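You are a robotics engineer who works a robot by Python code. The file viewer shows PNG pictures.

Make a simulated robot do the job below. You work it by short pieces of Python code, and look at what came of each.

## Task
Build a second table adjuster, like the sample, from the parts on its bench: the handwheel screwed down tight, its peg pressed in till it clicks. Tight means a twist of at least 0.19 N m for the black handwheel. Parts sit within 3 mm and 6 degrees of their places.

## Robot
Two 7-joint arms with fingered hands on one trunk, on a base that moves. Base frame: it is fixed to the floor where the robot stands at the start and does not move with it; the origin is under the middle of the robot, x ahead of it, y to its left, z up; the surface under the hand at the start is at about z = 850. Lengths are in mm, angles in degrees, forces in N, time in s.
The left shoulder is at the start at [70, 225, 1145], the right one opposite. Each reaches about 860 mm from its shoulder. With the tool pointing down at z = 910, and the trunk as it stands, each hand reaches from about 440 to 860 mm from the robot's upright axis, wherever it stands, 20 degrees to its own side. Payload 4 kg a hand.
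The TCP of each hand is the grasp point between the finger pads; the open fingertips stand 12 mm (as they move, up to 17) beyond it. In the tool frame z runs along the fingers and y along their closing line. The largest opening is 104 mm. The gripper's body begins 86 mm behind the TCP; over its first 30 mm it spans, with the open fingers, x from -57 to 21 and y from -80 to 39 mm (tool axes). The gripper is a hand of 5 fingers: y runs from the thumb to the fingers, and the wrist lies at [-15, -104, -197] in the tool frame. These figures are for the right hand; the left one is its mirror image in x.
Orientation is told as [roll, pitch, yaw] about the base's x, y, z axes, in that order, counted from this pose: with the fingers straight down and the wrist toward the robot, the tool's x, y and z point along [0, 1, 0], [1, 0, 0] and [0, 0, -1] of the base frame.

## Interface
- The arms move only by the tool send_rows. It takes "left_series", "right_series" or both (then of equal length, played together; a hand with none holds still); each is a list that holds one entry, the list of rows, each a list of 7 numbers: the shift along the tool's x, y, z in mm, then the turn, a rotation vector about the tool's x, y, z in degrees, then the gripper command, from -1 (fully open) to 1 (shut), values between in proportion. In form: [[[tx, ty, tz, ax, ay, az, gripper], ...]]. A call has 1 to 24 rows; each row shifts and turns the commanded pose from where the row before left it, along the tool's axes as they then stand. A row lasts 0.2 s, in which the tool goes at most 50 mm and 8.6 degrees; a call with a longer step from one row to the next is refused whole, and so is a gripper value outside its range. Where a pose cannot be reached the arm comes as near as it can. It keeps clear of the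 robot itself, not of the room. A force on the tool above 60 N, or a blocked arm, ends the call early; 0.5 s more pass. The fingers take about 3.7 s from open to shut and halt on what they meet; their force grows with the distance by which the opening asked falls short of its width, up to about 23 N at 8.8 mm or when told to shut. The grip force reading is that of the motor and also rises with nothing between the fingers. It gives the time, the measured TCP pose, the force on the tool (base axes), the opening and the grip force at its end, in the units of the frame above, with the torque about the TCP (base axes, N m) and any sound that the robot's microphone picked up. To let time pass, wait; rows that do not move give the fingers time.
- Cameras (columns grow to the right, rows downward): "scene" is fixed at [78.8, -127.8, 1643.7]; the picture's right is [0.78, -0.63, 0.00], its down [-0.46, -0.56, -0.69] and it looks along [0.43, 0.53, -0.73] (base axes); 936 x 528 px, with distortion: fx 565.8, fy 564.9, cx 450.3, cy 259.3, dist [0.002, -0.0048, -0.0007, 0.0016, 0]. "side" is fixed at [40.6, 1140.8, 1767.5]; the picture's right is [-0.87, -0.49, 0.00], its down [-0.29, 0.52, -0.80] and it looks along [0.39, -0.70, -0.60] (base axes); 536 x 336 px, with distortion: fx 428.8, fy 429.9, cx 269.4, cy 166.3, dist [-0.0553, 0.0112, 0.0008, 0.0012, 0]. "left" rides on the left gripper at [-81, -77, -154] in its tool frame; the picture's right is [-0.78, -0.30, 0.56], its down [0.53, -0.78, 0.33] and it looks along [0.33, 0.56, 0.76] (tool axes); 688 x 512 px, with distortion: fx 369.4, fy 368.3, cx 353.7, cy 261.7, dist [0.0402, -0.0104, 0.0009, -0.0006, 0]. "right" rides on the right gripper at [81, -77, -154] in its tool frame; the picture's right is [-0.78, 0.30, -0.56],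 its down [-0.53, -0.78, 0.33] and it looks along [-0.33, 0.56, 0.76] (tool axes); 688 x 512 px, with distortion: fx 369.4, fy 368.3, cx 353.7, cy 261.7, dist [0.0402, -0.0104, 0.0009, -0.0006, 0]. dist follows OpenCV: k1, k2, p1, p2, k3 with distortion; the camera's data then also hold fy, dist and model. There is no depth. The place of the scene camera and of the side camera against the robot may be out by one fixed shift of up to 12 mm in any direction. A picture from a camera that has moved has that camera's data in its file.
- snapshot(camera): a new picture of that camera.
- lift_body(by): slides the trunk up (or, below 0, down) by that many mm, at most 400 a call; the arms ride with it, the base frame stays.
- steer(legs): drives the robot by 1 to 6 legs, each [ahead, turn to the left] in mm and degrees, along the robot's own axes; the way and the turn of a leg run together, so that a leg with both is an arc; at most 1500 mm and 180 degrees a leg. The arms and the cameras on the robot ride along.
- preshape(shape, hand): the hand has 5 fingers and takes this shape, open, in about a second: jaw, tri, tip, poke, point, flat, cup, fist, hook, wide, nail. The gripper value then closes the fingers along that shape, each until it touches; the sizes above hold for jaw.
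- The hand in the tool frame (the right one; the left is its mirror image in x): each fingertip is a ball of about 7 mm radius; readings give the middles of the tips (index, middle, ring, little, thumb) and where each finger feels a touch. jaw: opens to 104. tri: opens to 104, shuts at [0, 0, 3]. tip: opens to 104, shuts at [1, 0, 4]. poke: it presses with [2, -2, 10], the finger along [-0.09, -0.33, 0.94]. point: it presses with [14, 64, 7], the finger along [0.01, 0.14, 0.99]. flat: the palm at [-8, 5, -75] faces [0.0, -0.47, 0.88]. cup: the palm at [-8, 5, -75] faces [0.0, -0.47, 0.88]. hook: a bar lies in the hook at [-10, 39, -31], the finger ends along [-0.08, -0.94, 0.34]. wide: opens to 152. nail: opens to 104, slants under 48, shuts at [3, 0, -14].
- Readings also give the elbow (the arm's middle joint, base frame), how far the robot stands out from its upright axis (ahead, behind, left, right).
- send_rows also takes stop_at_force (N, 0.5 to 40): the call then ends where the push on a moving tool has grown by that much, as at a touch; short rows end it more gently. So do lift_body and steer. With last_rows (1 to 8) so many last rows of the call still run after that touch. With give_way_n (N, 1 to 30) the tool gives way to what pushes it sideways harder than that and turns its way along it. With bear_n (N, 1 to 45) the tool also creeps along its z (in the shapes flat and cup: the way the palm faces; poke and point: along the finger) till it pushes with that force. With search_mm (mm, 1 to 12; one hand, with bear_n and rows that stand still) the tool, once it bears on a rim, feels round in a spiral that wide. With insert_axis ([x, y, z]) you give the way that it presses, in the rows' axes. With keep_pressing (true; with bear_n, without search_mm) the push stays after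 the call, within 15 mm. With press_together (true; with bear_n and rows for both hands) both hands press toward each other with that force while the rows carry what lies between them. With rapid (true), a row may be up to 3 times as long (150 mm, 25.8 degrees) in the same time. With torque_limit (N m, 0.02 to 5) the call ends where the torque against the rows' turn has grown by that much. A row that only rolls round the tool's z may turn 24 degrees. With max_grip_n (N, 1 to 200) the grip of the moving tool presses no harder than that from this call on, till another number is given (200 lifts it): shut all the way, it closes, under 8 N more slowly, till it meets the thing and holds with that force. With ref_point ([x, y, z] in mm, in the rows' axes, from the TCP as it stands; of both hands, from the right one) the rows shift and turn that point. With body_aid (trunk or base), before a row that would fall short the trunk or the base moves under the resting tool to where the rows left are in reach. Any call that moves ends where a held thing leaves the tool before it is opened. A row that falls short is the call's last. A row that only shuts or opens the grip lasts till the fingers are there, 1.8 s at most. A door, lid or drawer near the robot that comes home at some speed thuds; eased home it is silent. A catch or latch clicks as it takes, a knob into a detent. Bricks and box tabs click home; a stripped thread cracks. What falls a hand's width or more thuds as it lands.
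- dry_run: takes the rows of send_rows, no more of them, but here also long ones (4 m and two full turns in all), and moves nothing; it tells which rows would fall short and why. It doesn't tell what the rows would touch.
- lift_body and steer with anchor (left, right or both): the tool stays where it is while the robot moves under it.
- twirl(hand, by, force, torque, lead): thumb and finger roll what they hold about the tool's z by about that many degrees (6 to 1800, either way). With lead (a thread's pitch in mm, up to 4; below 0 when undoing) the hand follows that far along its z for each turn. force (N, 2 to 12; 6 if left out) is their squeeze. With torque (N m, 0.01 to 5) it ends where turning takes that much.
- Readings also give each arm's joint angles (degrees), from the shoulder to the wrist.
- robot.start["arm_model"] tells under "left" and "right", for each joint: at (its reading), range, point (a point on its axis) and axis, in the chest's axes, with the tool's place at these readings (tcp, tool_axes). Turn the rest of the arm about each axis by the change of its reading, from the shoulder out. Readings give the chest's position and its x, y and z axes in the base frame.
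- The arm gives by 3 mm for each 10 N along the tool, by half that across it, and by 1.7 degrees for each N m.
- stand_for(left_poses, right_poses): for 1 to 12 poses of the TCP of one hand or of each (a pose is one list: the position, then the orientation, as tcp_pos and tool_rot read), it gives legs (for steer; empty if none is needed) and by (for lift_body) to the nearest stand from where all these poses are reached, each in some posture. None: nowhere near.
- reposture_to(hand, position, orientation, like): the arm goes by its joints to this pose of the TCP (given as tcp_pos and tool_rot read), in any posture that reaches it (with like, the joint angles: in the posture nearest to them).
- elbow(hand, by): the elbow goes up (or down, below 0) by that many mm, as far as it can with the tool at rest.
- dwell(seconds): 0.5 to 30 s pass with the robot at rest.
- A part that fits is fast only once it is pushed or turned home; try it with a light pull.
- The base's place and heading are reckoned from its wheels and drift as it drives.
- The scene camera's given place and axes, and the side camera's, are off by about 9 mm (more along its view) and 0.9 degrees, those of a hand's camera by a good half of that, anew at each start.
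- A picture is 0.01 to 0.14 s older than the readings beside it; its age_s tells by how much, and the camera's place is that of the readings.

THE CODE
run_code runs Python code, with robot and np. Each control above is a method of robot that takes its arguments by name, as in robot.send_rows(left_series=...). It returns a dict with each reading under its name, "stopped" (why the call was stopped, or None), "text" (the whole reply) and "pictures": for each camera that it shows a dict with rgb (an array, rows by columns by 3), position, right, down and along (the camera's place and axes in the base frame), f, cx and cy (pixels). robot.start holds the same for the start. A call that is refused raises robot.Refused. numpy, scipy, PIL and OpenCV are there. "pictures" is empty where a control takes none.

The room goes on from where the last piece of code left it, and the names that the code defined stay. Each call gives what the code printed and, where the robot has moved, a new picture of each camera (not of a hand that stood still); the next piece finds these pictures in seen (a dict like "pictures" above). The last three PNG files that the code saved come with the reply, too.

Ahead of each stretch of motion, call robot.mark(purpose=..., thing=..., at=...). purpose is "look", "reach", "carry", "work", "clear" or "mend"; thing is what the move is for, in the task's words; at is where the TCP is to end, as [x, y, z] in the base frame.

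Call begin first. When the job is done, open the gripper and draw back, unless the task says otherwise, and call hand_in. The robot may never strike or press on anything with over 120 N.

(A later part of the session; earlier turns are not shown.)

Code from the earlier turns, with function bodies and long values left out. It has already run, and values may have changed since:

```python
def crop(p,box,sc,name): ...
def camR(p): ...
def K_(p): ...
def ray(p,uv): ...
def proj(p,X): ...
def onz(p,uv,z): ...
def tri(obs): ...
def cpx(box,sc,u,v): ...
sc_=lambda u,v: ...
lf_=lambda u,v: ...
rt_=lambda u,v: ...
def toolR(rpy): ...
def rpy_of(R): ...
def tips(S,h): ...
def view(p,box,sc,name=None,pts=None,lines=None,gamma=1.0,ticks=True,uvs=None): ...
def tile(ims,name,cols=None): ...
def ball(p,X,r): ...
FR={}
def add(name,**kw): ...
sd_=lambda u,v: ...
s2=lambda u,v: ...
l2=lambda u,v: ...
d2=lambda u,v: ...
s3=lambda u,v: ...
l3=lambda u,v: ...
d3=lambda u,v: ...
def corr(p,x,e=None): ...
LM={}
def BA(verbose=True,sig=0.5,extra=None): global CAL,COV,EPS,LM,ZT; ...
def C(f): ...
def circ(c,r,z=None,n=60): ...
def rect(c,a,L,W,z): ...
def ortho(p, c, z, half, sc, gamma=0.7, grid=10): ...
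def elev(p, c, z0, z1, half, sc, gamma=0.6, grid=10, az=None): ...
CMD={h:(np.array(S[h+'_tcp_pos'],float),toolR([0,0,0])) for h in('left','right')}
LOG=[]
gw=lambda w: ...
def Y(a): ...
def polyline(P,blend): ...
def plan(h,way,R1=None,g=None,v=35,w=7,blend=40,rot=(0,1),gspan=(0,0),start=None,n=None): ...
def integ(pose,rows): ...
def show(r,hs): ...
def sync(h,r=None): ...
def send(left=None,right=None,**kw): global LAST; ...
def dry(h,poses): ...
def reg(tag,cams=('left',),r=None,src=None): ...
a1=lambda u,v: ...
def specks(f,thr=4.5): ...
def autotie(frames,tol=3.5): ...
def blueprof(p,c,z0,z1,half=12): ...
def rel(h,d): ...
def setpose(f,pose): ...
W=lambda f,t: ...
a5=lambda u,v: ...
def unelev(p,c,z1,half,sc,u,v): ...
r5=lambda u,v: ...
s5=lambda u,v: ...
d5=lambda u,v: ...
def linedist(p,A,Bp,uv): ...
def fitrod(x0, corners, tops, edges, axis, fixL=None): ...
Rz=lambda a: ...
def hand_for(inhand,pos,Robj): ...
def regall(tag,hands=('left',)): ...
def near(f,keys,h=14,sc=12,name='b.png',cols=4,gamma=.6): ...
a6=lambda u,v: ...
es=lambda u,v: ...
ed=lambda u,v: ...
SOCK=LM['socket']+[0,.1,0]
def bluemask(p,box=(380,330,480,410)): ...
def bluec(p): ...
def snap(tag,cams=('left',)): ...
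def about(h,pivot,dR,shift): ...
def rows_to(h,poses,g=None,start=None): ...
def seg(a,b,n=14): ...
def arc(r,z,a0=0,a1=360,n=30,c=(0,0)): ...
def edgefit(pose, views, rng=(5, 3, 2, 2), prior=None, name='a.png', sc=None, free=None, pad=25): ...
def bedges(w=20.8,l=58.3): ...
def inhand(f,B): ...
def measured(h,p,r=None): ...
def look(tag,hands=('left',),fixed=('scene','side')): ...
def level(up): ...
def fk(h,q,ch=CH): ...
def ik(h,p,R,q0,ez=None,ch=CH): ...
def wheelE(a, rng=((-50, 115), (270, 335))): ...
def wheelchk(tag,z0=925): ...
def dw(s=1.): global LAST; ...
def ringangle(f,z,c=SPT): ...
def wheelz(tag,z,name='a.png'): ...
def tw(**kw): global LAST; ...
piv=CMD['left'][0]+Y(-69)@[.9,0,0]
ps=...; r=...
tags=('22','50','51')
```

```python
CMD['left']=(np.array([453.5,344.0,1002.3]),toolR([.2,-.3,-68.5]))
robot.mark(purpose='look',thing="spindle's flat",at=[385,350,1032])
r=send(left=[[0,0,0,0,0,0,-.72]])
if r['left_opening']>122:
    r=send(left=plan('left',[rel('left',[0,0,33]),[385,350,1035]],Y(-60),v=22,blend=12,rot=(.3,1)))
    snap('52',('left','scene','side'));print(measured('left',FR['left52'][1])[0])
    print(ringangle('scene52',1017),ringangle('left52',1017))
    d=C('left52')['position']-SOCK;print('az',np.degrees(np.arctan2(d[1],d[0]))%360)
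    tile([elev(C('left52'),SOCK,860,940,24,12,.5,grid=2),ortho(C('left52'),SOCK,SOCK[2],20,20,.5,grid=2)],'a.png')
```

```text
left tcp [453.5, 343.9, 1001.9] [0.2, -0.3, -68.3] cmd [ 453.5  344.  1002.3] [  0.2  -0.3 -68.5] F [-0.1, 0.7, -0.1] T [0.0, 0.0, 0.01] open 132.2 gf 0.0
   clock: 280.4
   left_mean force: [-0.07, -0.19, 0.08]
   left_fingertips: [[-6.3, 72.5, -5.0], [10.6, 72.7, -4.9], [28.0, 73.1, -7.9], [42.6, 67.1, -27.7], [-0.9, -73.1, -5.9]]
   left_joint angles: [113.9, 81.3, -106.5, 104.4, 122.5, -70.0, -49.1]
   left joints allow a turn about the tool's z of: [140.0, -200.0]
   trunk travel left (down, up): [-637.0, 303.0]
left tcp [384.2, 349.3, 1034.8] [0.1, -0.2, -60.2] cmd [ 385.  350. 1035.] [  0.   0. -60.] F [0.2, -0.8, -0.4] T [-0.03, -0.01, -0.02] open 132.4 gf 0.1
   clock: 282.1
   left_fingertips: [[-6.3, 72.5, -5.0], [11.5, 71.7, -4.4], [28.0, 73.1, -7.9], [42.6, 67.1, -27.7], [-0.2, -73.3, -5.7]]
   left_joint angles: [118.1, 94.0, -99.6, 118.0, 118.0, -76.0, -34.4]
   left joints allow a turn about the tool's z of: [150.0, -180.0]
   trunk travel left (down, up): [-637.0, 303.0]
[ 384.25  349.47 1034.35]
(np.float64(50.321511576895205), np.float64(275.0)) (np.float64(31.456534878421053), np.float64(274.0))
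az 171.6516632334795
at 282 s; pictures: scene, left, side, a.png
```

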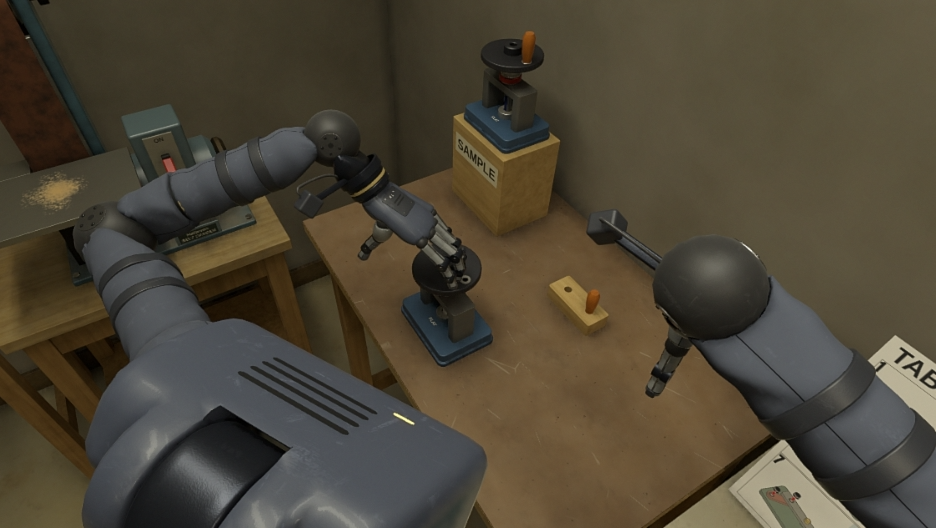

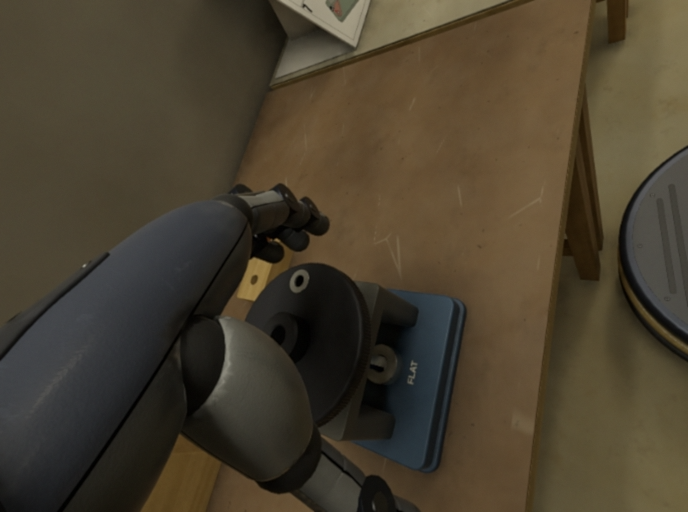

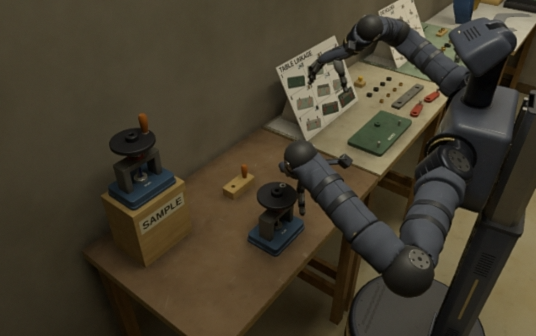

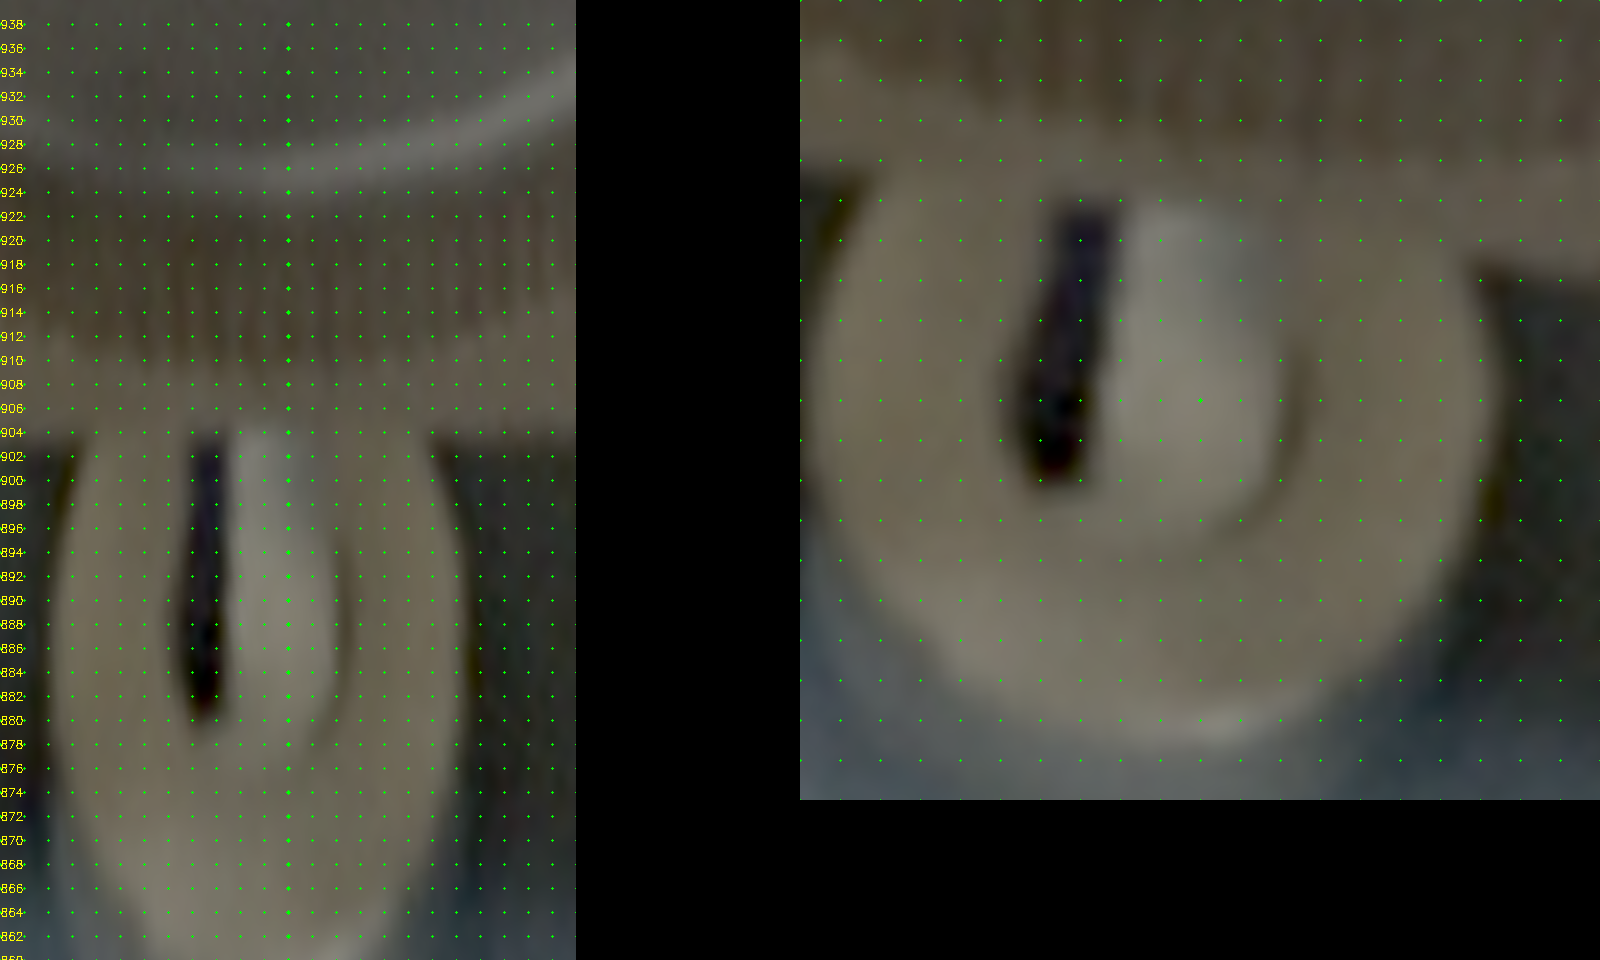

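```python
snap('53',('left','scene','side'))
import inspect
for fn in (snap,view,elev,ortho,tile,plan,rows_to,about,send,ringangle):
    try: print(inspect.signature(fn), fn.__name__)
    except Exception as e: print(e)
from PIL import Image
for n in ('left53','scene53','side53'):
    p=C(n)
    im=Image.fromarray(p['rgb']); im=im.resize((im.width*2,im.height*2),Image.LANCZOS); im.save(n+'.png')
print(LM)
```

```text
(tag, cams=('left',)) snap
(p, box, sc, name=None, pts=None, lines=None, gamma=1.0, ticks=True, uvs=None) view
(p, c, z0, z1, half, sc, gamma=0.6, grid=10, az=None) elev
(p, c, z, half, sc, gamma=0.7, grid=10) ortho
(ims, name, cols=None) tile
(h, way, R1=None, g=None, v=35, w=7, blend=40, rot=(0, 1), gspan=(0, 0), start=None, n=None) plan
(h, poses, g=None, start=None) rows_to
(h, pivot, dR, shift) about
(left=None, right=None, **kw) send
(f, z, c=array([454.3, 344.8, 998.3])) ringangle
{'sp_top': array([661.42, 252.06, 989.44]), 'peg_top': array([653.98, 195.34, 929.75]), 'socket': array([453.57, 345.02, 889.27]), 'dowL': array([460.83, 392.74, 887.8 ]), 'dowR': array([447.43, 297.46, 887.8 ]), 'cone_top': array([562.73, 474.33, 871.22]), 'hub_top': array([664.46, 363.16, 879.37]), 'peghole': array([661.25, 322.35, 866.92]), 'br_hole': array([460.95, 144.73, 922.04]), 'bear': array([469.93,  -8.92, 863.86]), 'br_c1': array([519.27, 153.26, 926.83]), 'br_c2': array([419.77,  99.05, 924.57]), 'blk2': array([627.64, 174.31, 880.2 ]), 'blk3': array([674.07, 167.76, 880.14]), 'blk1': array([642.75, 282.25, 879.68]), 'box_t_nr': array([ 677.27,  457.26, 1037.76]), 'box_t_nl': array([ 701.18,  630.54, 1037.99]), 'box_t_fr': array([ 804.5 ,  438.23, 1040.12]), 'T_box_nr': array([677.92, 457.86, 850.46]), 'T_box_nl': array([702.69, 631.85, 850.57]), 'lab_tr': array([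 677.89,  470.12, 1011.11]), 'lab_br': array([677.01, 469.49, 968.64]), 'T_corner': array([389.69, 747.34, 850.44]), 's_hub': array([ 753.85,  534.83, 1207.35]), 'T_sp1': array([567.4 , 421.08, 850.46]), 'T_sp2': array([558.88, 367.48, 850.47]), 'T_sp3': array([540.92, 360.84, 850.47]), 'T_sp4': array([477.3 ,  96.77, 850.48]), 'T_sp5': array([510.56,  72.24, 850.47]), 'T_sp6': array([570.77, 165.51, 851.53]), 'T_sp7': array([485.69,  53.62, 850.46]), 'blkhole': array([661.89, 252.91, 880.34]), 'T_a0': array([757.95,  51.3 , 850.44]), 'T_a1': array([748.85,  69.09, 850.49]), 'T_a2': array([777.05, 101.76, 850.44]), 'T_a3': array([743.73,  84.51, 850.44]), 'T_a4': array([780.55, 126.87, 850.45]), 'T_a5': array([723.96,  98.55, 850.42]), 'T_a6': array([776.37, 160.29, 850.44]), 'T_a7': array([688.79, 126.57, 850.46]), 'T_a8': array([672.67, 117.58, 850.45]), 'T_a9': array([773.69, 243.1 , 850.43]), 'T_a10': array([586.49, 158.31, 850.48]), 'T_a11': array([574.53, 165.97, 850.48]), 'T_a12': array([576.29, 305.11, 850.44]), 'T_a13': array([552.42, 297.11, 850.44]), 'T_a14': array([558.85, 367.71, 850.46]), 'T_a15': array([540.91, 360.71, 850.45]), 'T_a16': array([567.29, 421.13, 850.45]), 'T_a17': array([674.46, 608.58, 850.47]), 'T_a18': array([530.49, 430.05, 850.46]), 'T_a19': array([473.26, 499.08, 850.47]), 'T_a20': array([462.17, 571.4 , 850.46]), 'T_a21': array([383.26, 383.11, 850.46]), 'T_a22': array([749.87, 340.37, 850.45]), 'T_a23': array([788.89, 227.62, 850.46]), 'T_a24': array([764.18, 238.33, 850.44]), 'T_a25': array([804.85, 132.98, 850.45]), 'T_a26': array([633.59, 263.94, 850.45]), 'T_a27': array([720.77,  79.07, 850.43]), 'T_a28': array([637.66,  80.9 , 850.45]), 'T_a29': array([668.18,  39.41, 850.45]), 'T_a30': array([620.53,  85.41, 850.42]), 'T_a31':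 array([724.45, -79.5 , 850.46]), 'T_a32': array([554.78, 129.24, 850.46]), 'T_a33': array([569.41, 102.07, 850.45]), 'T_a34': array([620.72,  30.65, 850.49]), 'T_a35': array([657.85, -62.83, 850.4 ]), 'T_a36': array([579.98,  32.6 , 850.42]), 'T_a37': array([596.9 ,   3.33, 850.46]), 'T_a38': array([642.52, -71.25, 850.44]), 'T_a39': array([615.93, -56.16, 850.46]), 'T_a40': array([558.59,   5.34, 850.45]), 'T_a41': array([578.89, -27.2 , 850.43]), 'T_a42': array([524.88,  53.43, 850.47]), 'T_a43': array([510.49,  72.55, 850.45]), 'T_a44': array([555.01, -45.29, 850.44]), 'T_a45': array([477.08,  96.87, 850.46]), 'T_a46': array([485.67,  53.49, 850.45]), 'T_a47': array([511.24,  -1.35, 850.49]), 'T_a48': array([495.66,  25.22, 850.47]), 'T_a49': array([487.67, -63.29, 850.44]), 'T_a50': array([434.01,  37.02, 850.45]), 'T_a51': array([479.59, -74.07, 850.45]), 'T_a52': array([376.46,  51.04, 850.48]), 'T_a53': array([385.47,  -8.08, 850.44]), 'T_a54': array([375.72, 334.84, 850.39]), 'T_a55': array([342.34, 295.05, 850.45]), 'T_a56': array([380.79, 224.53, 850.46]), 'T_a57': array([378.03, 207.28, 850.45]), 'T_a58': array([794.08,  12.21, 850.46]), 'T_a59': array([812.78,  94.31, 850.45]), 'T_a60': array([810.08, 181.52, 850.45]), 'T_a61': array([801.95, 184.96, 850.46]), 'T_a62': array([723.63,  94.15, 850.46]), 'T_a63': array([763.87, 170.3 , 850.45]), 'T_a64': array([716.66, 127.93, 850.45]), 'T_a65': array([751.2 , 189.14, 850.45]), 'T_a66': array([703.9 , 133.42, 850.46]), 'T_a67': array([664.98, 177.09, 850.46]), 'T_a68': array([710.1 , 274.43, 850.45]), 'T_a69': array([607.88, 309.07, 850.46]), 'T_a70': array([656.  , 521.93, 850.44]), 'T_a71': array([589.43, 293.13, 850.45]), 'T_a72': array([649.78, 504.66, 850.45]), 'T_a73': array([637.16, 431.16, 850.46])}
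at 282 s; pictures: left53.png, scene53.png, side53.png
```

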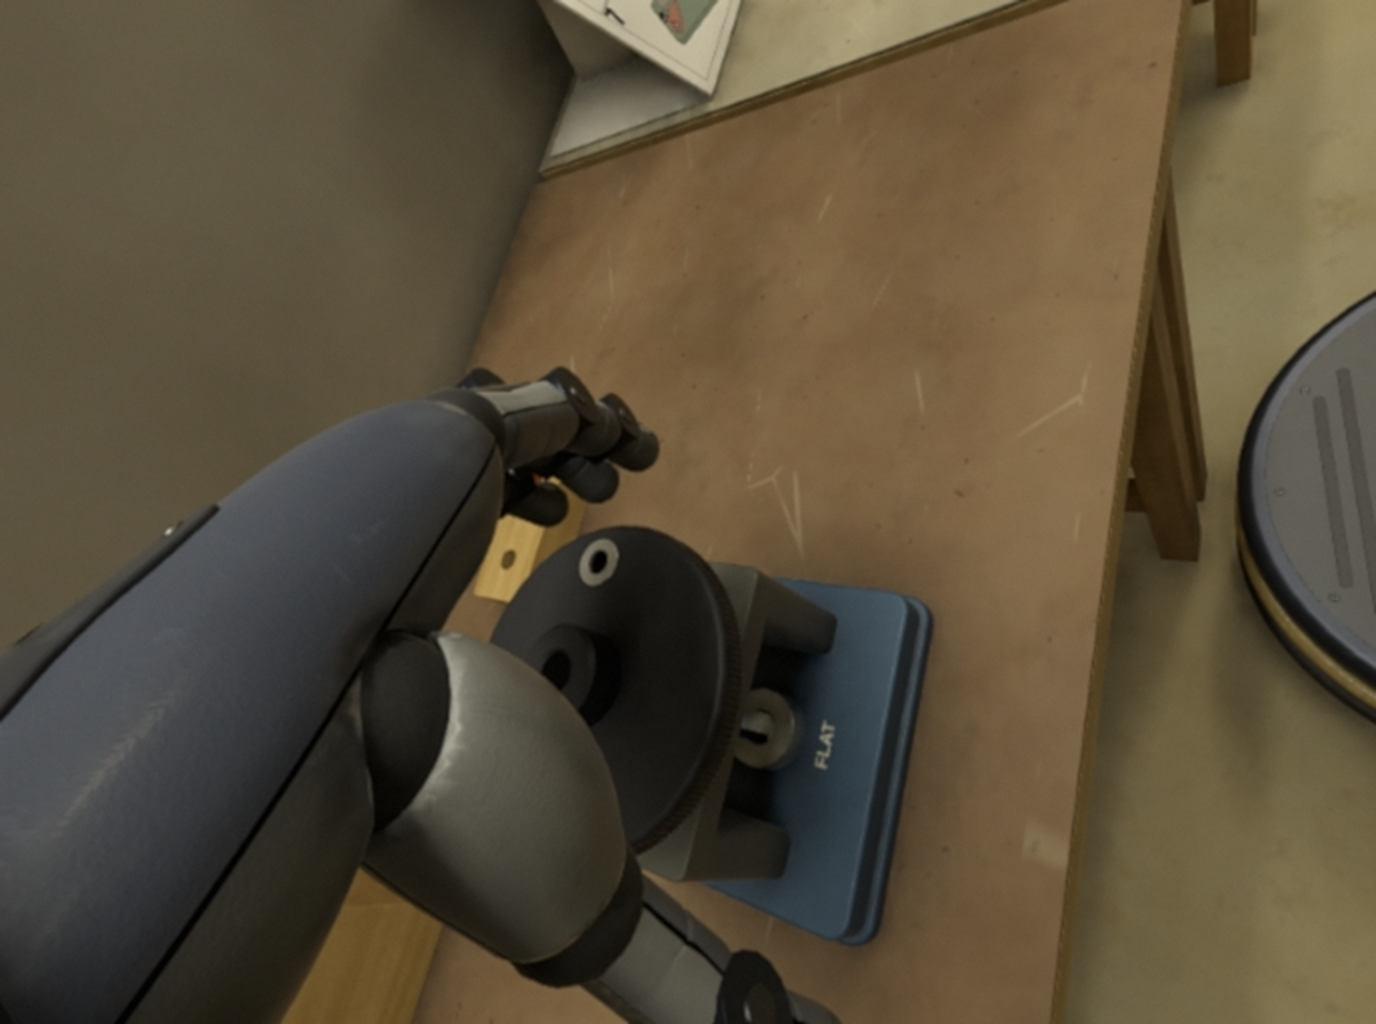

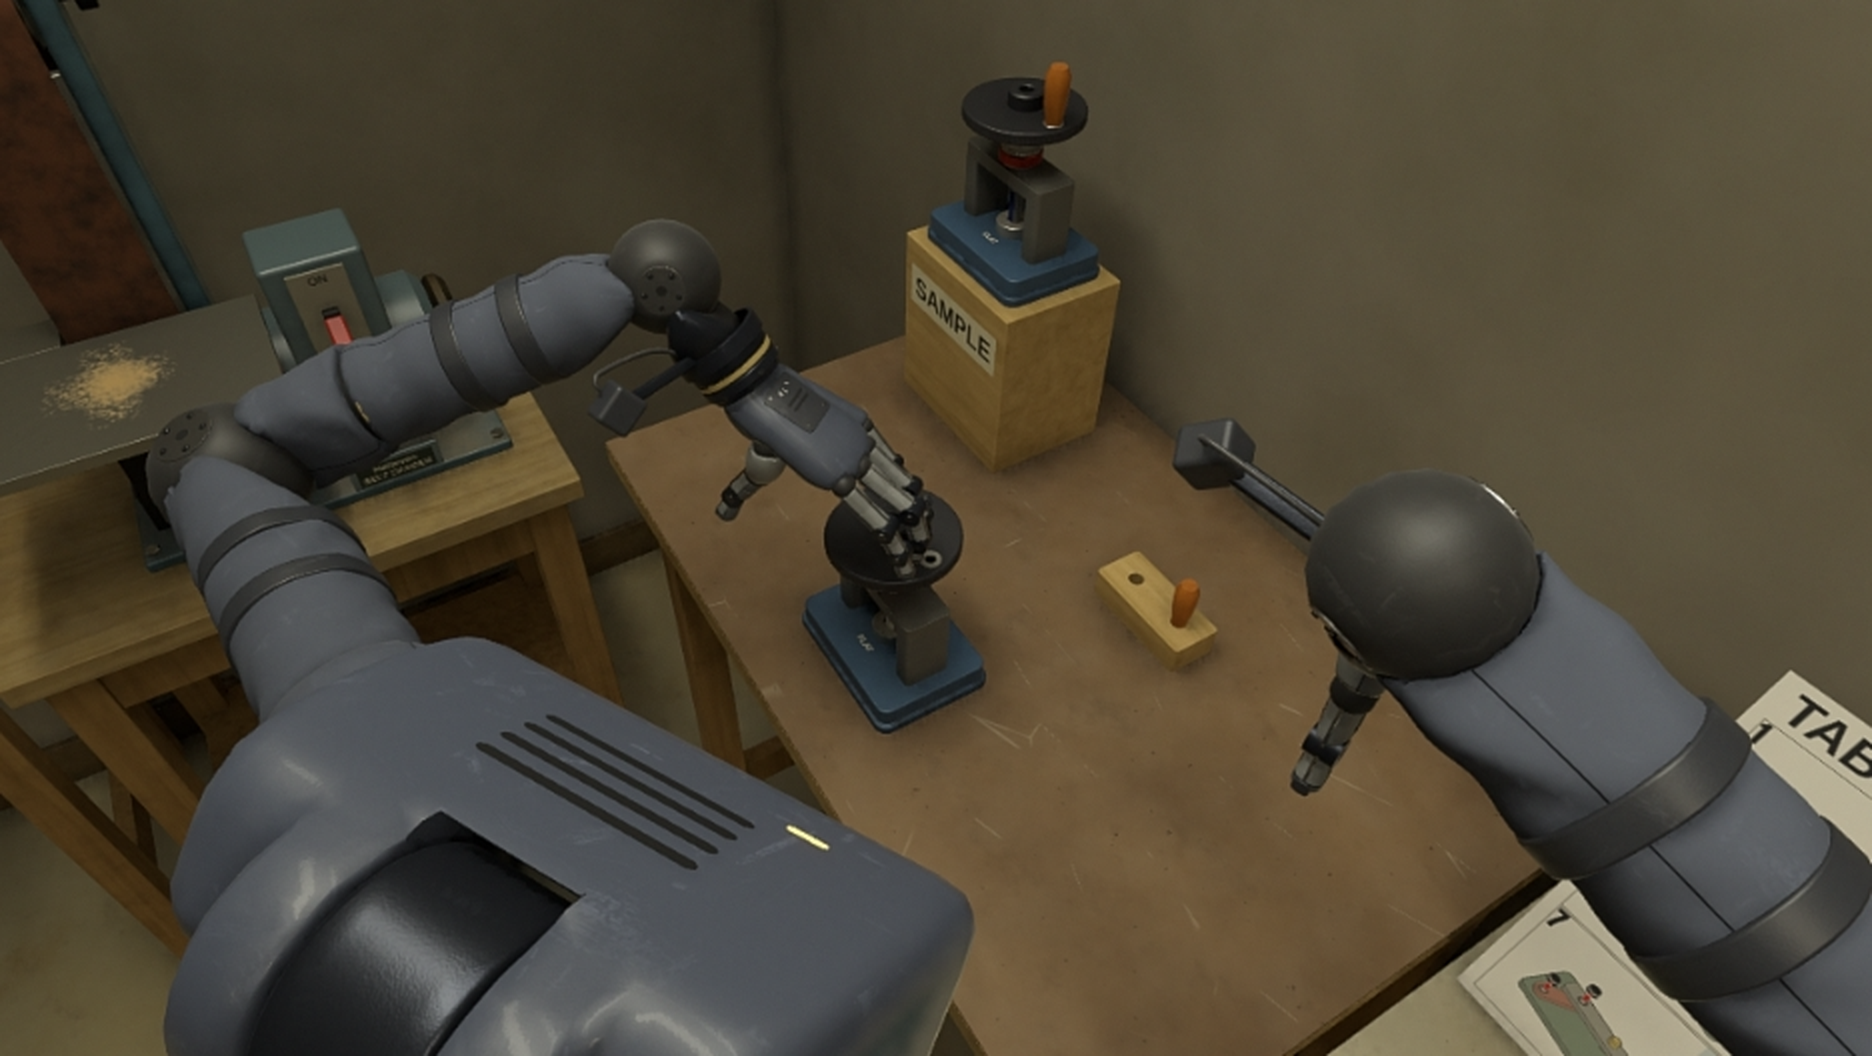

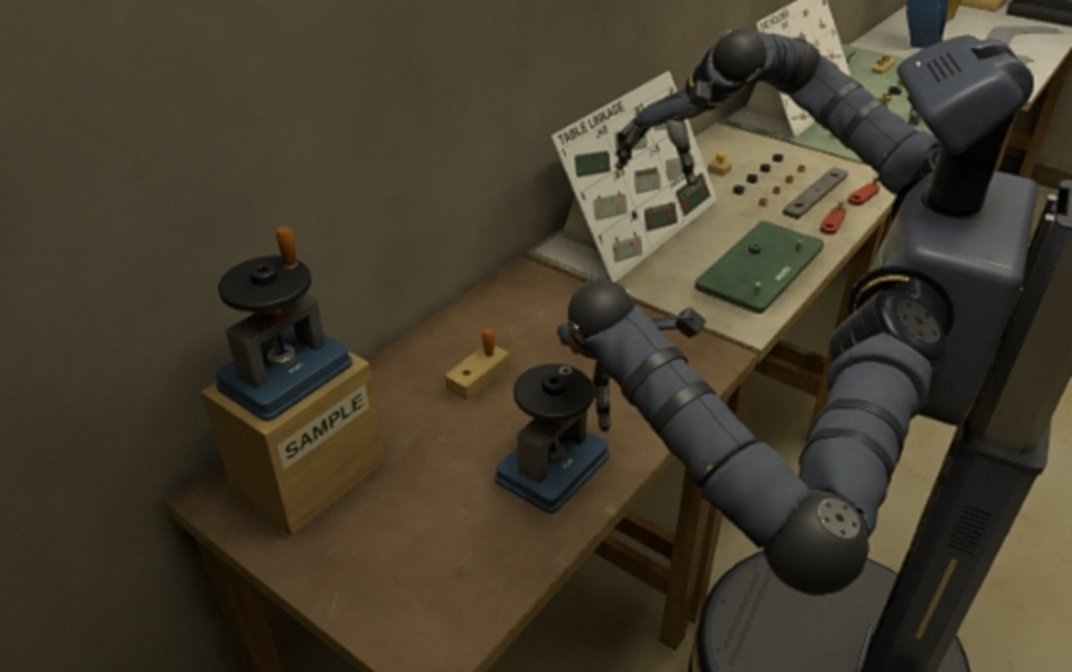

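```python
def avg(cam,n=8):
    acc=None
    for i in range(n):
        r=robot.snapshot(camera=cam)
        a=r['pictures'][cam]['rgb'].astype(float)
        acc=a if acc is None else acc+a
    return acc/n
aL=avg('left',10); aS=avg('scene',10)
def crop(a,box,sc,g=0.6):
    x0,y0,x1,y1=box
    b=np.clip((a[y0:y1,x0:x1]/255.)**g*255*1.2,0,255).astype(np.uint8)
    return Image.fromarray(b).resize(((x1-x0)*sc,(y1-y0)*sc),Image.BICUBIC)
crop(aL,(340,320,440,410),10,.55).rotate(-90,expand=True).save('a.png')
tile([crop(aS,(475,70,545,135),10),crop(aS,(410,270,480,335),10)],'b.png',2)
print(LOG[-14:] if isinstance(LOG,list) and len(str(LOG[-1]))<600 else type(LOG[-1]))
```

```text
Traceback (most recent call last):
  File "code91", line 14, in <module>
    tile([crop(aS,(475,70,545,135),10),crop(aS,(410,270,480,335),10)],'b.png',2)
    ~~~~^^^^^^^^^^^^^^^^^^^^^^^^^^^^^^^^^^^^^^^^^^^^^^^^^^^^^^^^^^^^^^^^^^^^^^^^
  File "code4", line 31, in tile
    h=max(i.shape[0] for i in ims);w=max(i.shape[1] for i in ims)
  File "code4", line 31, in <genexpr>
    h=max(i.shape[0] for i in ims);w=max(i.shape[1] for i in ims)
          ^^^^^^^
AttributeError: 'Image' object has no attribute 'shape'. Did you mean: 'save'?
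at 282 s; pictures: a.png
```

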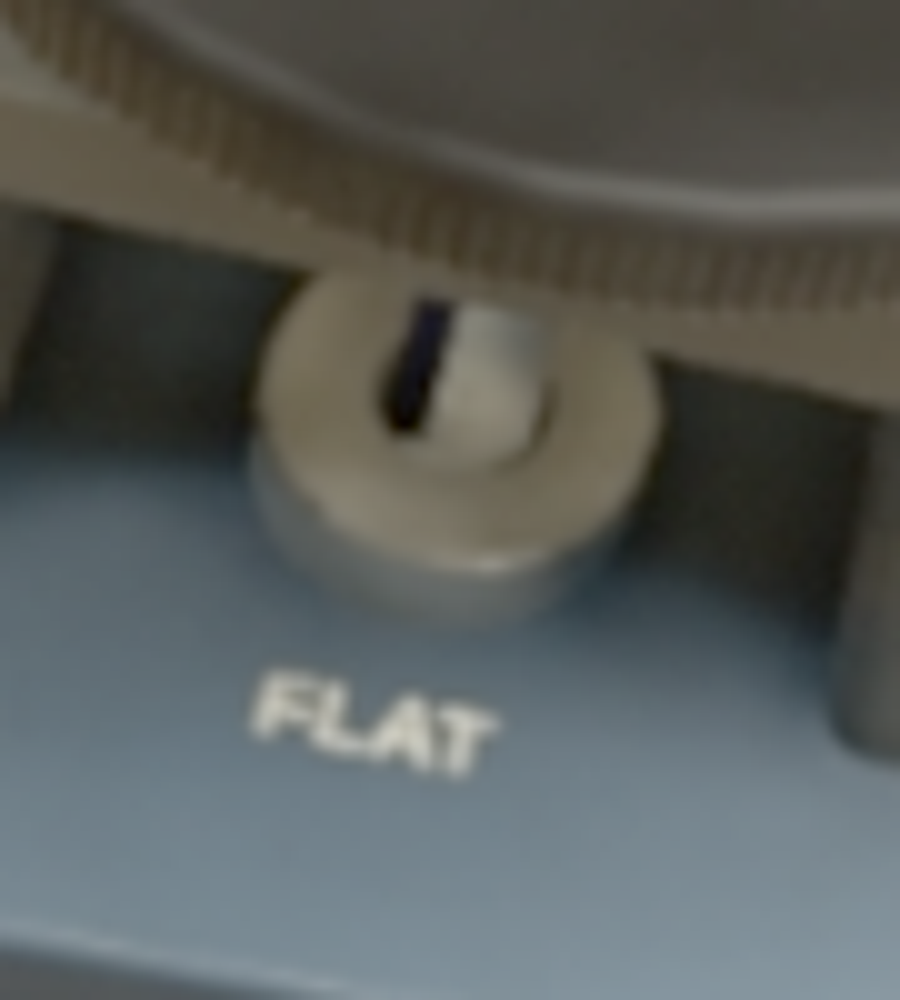

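```python
tile([np.array(crop(aS,(475,70,545,135),10)),np.array(crop(aS,(410,270,480,335),10))],'b.png',2)
print(len(LOG), type(LOG[-1]))
e=LOG[-1]
if isinstance(e,dict): print(e.keys())
else: print([type(x) for x in e])
for e in LOG[-3:]:
    r=e if isinstance(e,dict) else [x for x in e if isinstance(x,dict)][0]
    print(r.get('text'))
```

```text
69 <class 'dict'>
dict_keys(['stopped', 'text', 'clock', 'left_tcp_pos', 'left_tool_rot', 'left_force', 'left_ft_torque', 'left_opening', 'left_gripper_force', 'left_shape', 'left_fingertips', 'left_joint angles', 'left_elbow', 'right_tcp_pos', 'right_tool_rot', 'right_force', 'right_ft_torque', 'right_opening', 'right_gripper_force', 'right_shape', 'right_fingertips', 'right_joint angles', 'right_elbow', "left joints allow a turn about the tool's z of", 'trunk travel left (down, up)', 'robot x, y, heading', 'stands out', 'chest position', 'chest axes', 'pictures'])
clock: 278.9
left_tcp_pos: [453.5, 343.8, 1002.2]
left_tool_rot: [0.2, -0.4, -68.5]
left_force: [0.7, -0.6, 1.6]
left_ft_torque: [0.0, 0.04, -0.06]
left_opening: 103.3
left_gripper_force: 14.5
left_shape: wide
left_fingertips: [[-5.4, 60.3, 2.4], [11.7, 57.7, 2.7], [28.2, 53.6, 0.9], [42.5, 50.5, -15.1], [-0.3, -60.8, 0.7]]
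left_touch: [[-4.7, 53.7, -0.3], [11.9, 53.7, 2.5], [25.5, 49.0, 0.7], -, [-0.1, -55.0, -0.8]]
left_joint angles: [113.9, 81.3, -106.5, 104.3, 122.7, -70.1, -49.2]
left_elbow: [132.8, 548.8, 1164.8]
right_tcp_pos: [477.8, -28.2, 1160.1]
right_tool_rot: [0.0, -0.1, 0.1]
right_force: [-0.6, -0.4, -0.4]
right_ft_torque: [-0.01, -0.01, -0.02]
right_opening: 103.8
right_gripper_force: 0.0
right_shape: jaw
right_fingertips: [[6.1, 57.7, 2.9], [-10.8, 58.8, 3.5], [-29.2, 58.7, 0.4], [-42.8, 57.0, -19.6], [0.0, -59.0, 2.3]]
right_joint angles: [109.8, 23.0, -72.0, 106.9, -102.3, 104.9, -100.2]
right_elbow: [361.8, -338.5, 1254.0]
left joints allow a turn about the tool's z of: [140.0, -200.0]
trunk travel left (down, up): [-637.0, 303.0]
robot x, y, heading: [-2.4, -1.5, -0.1]
stands out: [554.0, 270.0, 613.0, 404.0]
chest position: [0.7, -0.8, 1142.2]
chest axes: [[1.0, 0.0, -0.0002], [0.0, 1.0, -0.0001], [0.0002, 0.0001, 1.0]]
stopped in row 3 (left hand): the torque grew by the amount asked; the commanded pose is now the measured one
clock: 280.4
left_tcp_pos: [453.5, 343.9, 1001.9]
left_tool_rot: [0.2, -0.3, -68.3]
left_force: [-0.1, 0.7, -0.1]
left_mean force: [-0.07, -0.19, 0.08]
left_ft_torque: [0.0, 0.0, 0.01]
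left_opening: 132.2
left_gripper_force: 0.0
left_shape: wide
left_fingertips: [[-6.3, 72.5, -5.0], [10.6, 72.7, -4.9], [28.0, 73.1, -7.9], [42.6, 67.1, -27.7], [-0.9, -73.1, -5.9]]
left_joint angles: [113.9, 81.3, -106.5, 104.4, 122.5, -70.0, -49.1]
left_elbow: [132.8, 548.8, 1164.8]
right_tcp_pos: [477.8, -28.1, 1160.1]
right_tool_rot: [0.0, -0.1, 0.1]
right_force: [0.2, -0.1, 0.1]
right_mean force: [0.01, -0.06, -0.05]
right_ft_torque: [0.04, 0.0, -0.02]
right_opening: 103.8
right_gripper_force: 0.1
right_shape: jaw
right_fingertips: [[6.1, 57.7, 2.9], [-10.8, 58.8, 3.5], [-29.2, 58.7, 0.4], [-42.8, 57.0, -19.6], [0.0, -59.0, 2.3]]
right_joint angles: [109.8, 23.0, -72.0, 106.9, -102.3, 104.9, -100.2]
right_elbow: [361.8, -338.5, 1254.0]
left joints allow a turn about the tool's z of: [140.0, -200.0]
trunk travel left (down, up): [-637.0, 303.0]
robot x, y, heading: [-2.4, -1.5, -0.1]
stands out: [554.0, 270.0, 613.0, 404.0]
chest position: [0.7, -0.7, 1142.2]
chest axes: [[1.0, 0.0, -0.0002], [0.0, 1.0, -0.0001], [0.0002, 0.0001, 1.0]]
clock: 282.1
left_tcp_pos: [384.2, 349.3, 1034.8]
left_tool_rot: [0.1, -0.2, -60.2]
left_force: [0.2, -0.8, -0.4]
left_ft_torque: [-0.03, -0.01, -0.02]
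left_opening: 132.4
left_gripper_force: 0.1
left_shape: wide
left_fingertips: [[-6.3, 72.5, -5.0], [11.5, 71.7, -4.4], [28.0, 73.1, -7.9], [42.6, 67.1, -27.7], [-0.2, -73.3, -5.7]]
left_joint angles: [118.1, 94.0, -99.6, 118.0, 118.0, -76.0, -34.4]
left_elbow: [67.7, 557.2, 1139.3]
right_tcp_pos: [477.7, -28.1, 1160.1]
right_tool_rot: [0.0, -0.1, 0.1]
right_force: [0.0, 0.5, -0.2]
right_ft_torque: [-0.01, 0.03, 0.02]
right_opening: 103.8
right_gripper_force: 0.1
right_shape: jaw
right_fingertips: [[6.1, 57.7, 2.9], [-10.8, 58.8, 3.5], [-29.2, 58.7, 0.4], [-42.8, 57.0, -19.6], [0.0, -59.0, 2.3]]
right_joint angles: [109.8, 23.0, -72.0, 106.9, -102.3, 104.9, -100.2]
right_elbow: [361.8, -338.5, 1254.0]
left joints allow a turn about the tool's z of: [150.0, -180.0]
trunk travel left (down, up): [-637.0, 303.0]
robot x, y, heading: [-2.4, -1.5, -0.1]
stands out: [554.0, 270.0, 620.0, 404.0]
chest position: [0.6, -0.6, 1142.2]
chest axes: [[1.0, 0.0, -0.0001], [0.0, 1.0, -0.0002], [0.0001, 0.0002, 1.0]]
at 282 s; pictures: b.png
```

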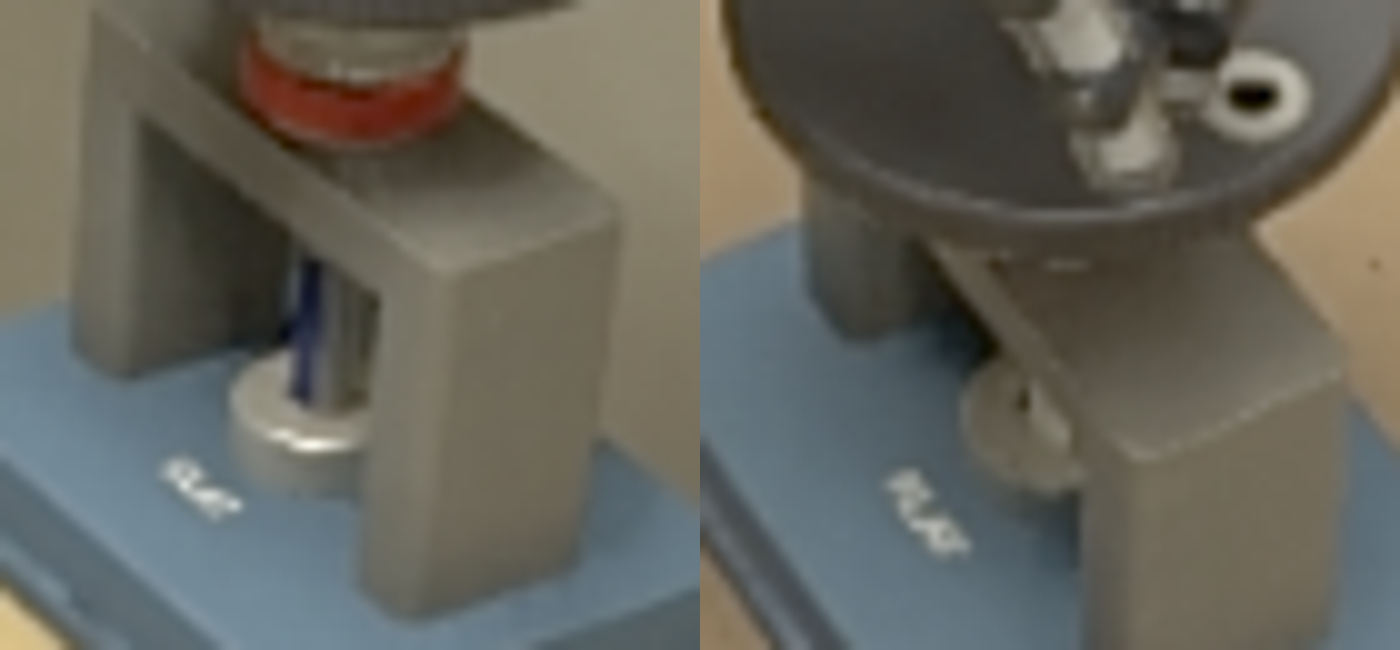

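```python
aSd0=avg('side',12)
print('ring',ringangle('left53',1017))
robot.mark(purpose='mend',thing='handwheel (turn the spindle back to its FLAT mark)',at=[453.3,344,1000.5])
rows=plan('left',[np.array([453.3,344,1032.]),np.array([453.3,344,1000.5])],g=-0.62,v=16,blend=14,gspan=(0.6,1))
print(len(rows))
r=send(left=rows)
snap('54',('left','scene','side'))
print('ring',ringangle('left54',1017))
```

```text
ring (np.float64(32.02842152685041), np.float64(274.0))
9
left tcp [453.6, 342.5, 1000.2] [0.1, -0.1, -60.2] cmd [ 453.3  344.  1000.5] [  0.   0. -60.] F [-0.9, 0.3, 0.2] T [-0.01, -0.03, -0.01] open 123.2 gf 0.1
   clock: 284.4
   left_fingertips: [[-6.9, 66.8, -2.4], [11.2, 68.5, -1.8], [28.1, 68.7, -5.9], [43.2, 64.2, -24.0], [0.0, -67.1, -2.1]]
   left_joint angles: [110.2, 83.4, -102.0, 107.8, 117.2, -67.0, -39.1]
   left joints allow a turn about the tool's z of: [150.0, -190.0]
   trunk travel left (down, up): [-637.0, 303.0]
ring (np.float64(39.74800844901748), np.float64(275.0))
at 284 s; pictures: scene, left, side
```

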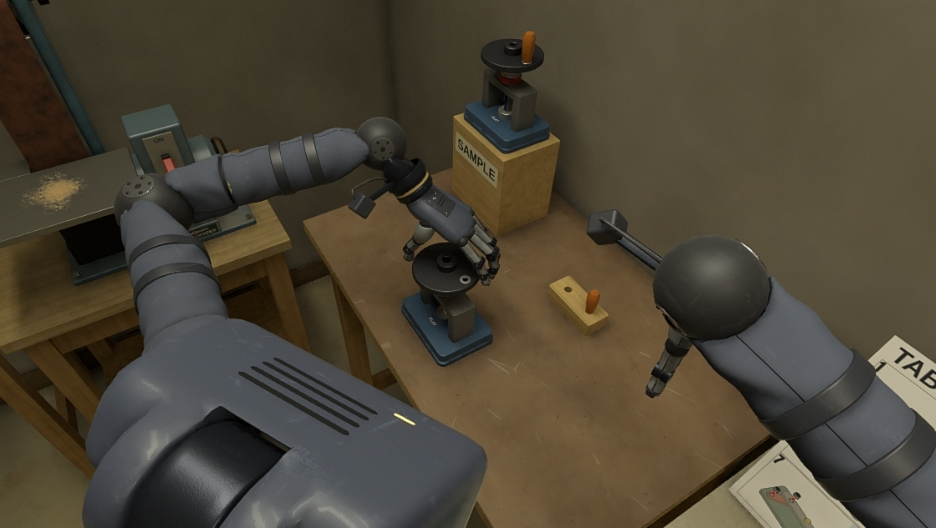

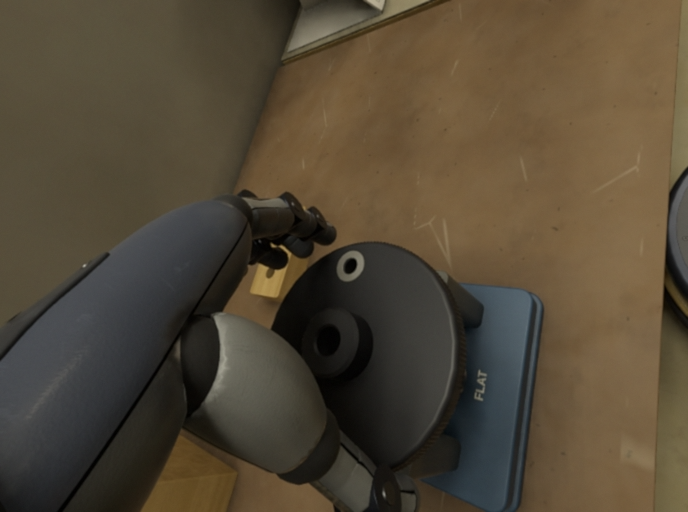

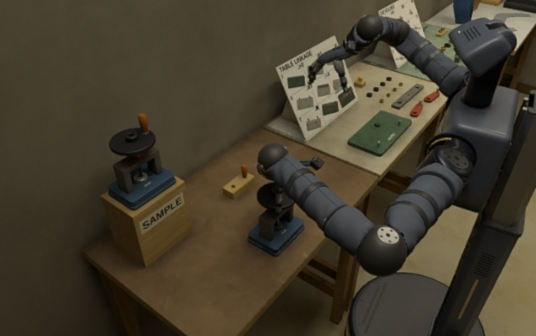

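```python
aSd0=avg('side',16); aSc0=avg('scene',16)
r=send(left=[[0,0,0,0,0,0,1.0]]*3,max_grip_n=14)
snap('55',('left',)); print('ring',ringangle('left55',1017))
def turnrows(deg,n):
    p,R=CMD['left']
    piv=p+R@np.array([.9,0,0])
    poses=[]
    for k in range(1,n+1):
        D=Rz(deg*k/n)
        poses.append((piv+D@(p-piv),D@R))
    return rows_to('left',poses)
rows=turnrows(16,10)
print(np.round(rows[0],2), rpy_of(Rz(16)@CMD['left'][1]))
```

```text
left tcp [451.9, 343.1, 1001.3] [0.1, -0.1, -60.3] cmd [ 453.3  344.  1000.5] [  0.   0. -60.] F [-0.2, 1.2, 1.2] T [0.09, 0.04, 0.02] open 109.4 gf 13.8
   clock: 286.1
   left_mean force: [-0.16, 0.04, 0.55]
   left_fingertips: [[-6.2, 59.0, 1.7], [10.5, 59.6, 3.1], [28.2, 56.8, -0.4], [43.0, 53.9, -18.0], [0.1, -60.1, 0.5]]
   left_touch: [[-5.6, 54.3, -2.9], [11.5, 54.1, 2.7], -, -, [0.1, -55.1, -1.9]]
   left_joint angles: [110.3, 83.4, -101.9, 107.8, 117.2, -67.2, -39.1]
   left joints allow a turn about the tool's z of: [150.0, -190.0]
   trunk travel left (down, up): [-637.0, 303.0]
ring (np.float64(58.02123456956162), np.float64(275.0))
[ 0.    0.03  0.    0.    0.   -1.6   1.  ] [  0.   0. -44.]
at 286 s; pictures: scene, left, side
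```

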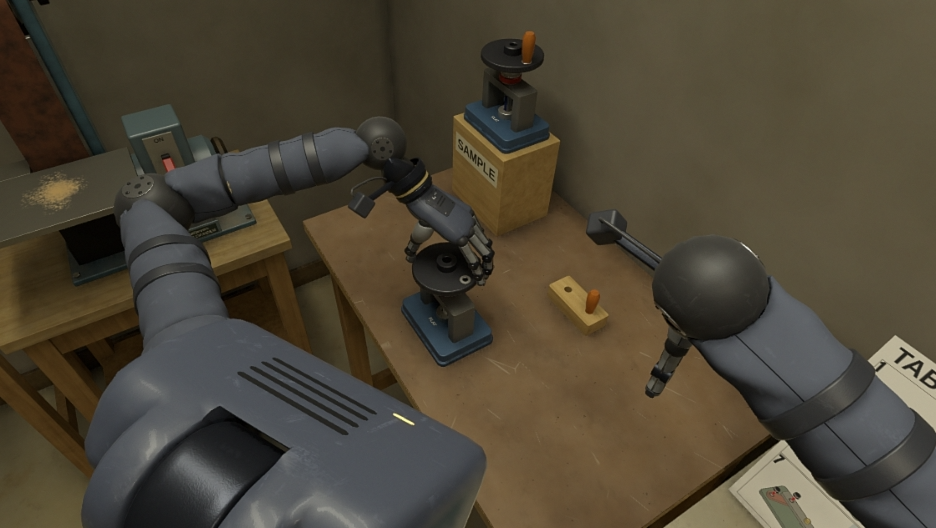

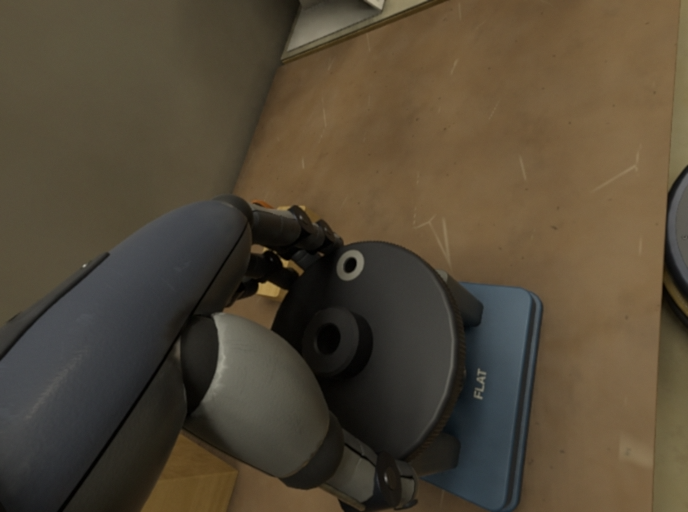

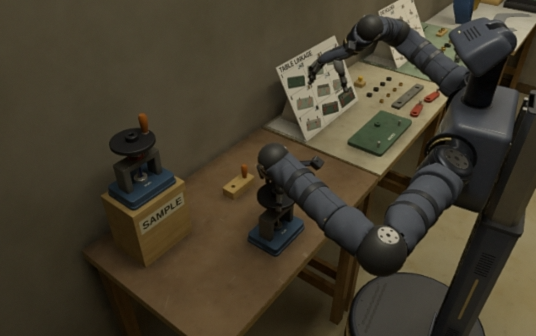

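```python
aSd0=avg('side',16); aSc0=avg('scene',16)
r=send(left=rows,torque_limit=0.3)
snap('56',('left','scene','side')); print('ring',ringangle('left56',1017))
Ts=[robot.snapshot(camera='left') for i in range(6)]
print([t.get('left_ft_torque') for t in Ts])
aSd1=avg('side',16); aSc1=avg('scene',16)
def cr(a,box,sc,g=.5,k=1.5):
    x0,y0,x1,y1=box
    b=np.clip((a[y0:y1,x0:x1]/255.)**g*255*k,0,255).astype(np.uint8)
    return np.array(Image.fromarray(b).resize(((x1-x0)*sc,(y1-y0)*sc),Image.BICUBIC))
tile([cr(aSd0,(264,210,294,240),16),cr(aSd1,(264,210,294,240),16),cr(aSc0,(427,296,457,326),16),cr(aSc1,(427,296,457,326),16)],'a.png',2)
```

```text
left tcp [453.5, 344.0, 1003.1] [0.3, 0.4, -44.4] cmd [ 453.45  343.8  1000.5 ] [  0.   0. -44.] F [0.7, -0.2, 2.2] T [0.23, 0.25, -0.15] open 99.6 gf 14.2
   clock: 289.2
   left_fingertips: [[-7.0, 60.7, 2.1], [10.5, 59.7, 3.5], [27.6, 54.5, 0.3], [43.0, 53.9, -18.0], [0.1, -60.6, 1.4]]
   left_touch: [[-5.9, 54.9, -2.2], [9.0, 55.1, 3.6], [25.6, 49.7, 0.1], -, [0.1, -53.5, -1.1]]
   left_joint angles: [110.6, 86.4, -100.7, 114.3, 105.8, -63.3, -18.2]
   left joints allow a turn about the tool's z of: [160.0, -170.0]
   trunk travel left (down, up): [-637.0, 303.0]
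ring (np.float64(56.17879881565487), np.float64(290.0))
[None, None, None, None, None, None]
at 289 s; pictures: scene, left, side, a.png
```

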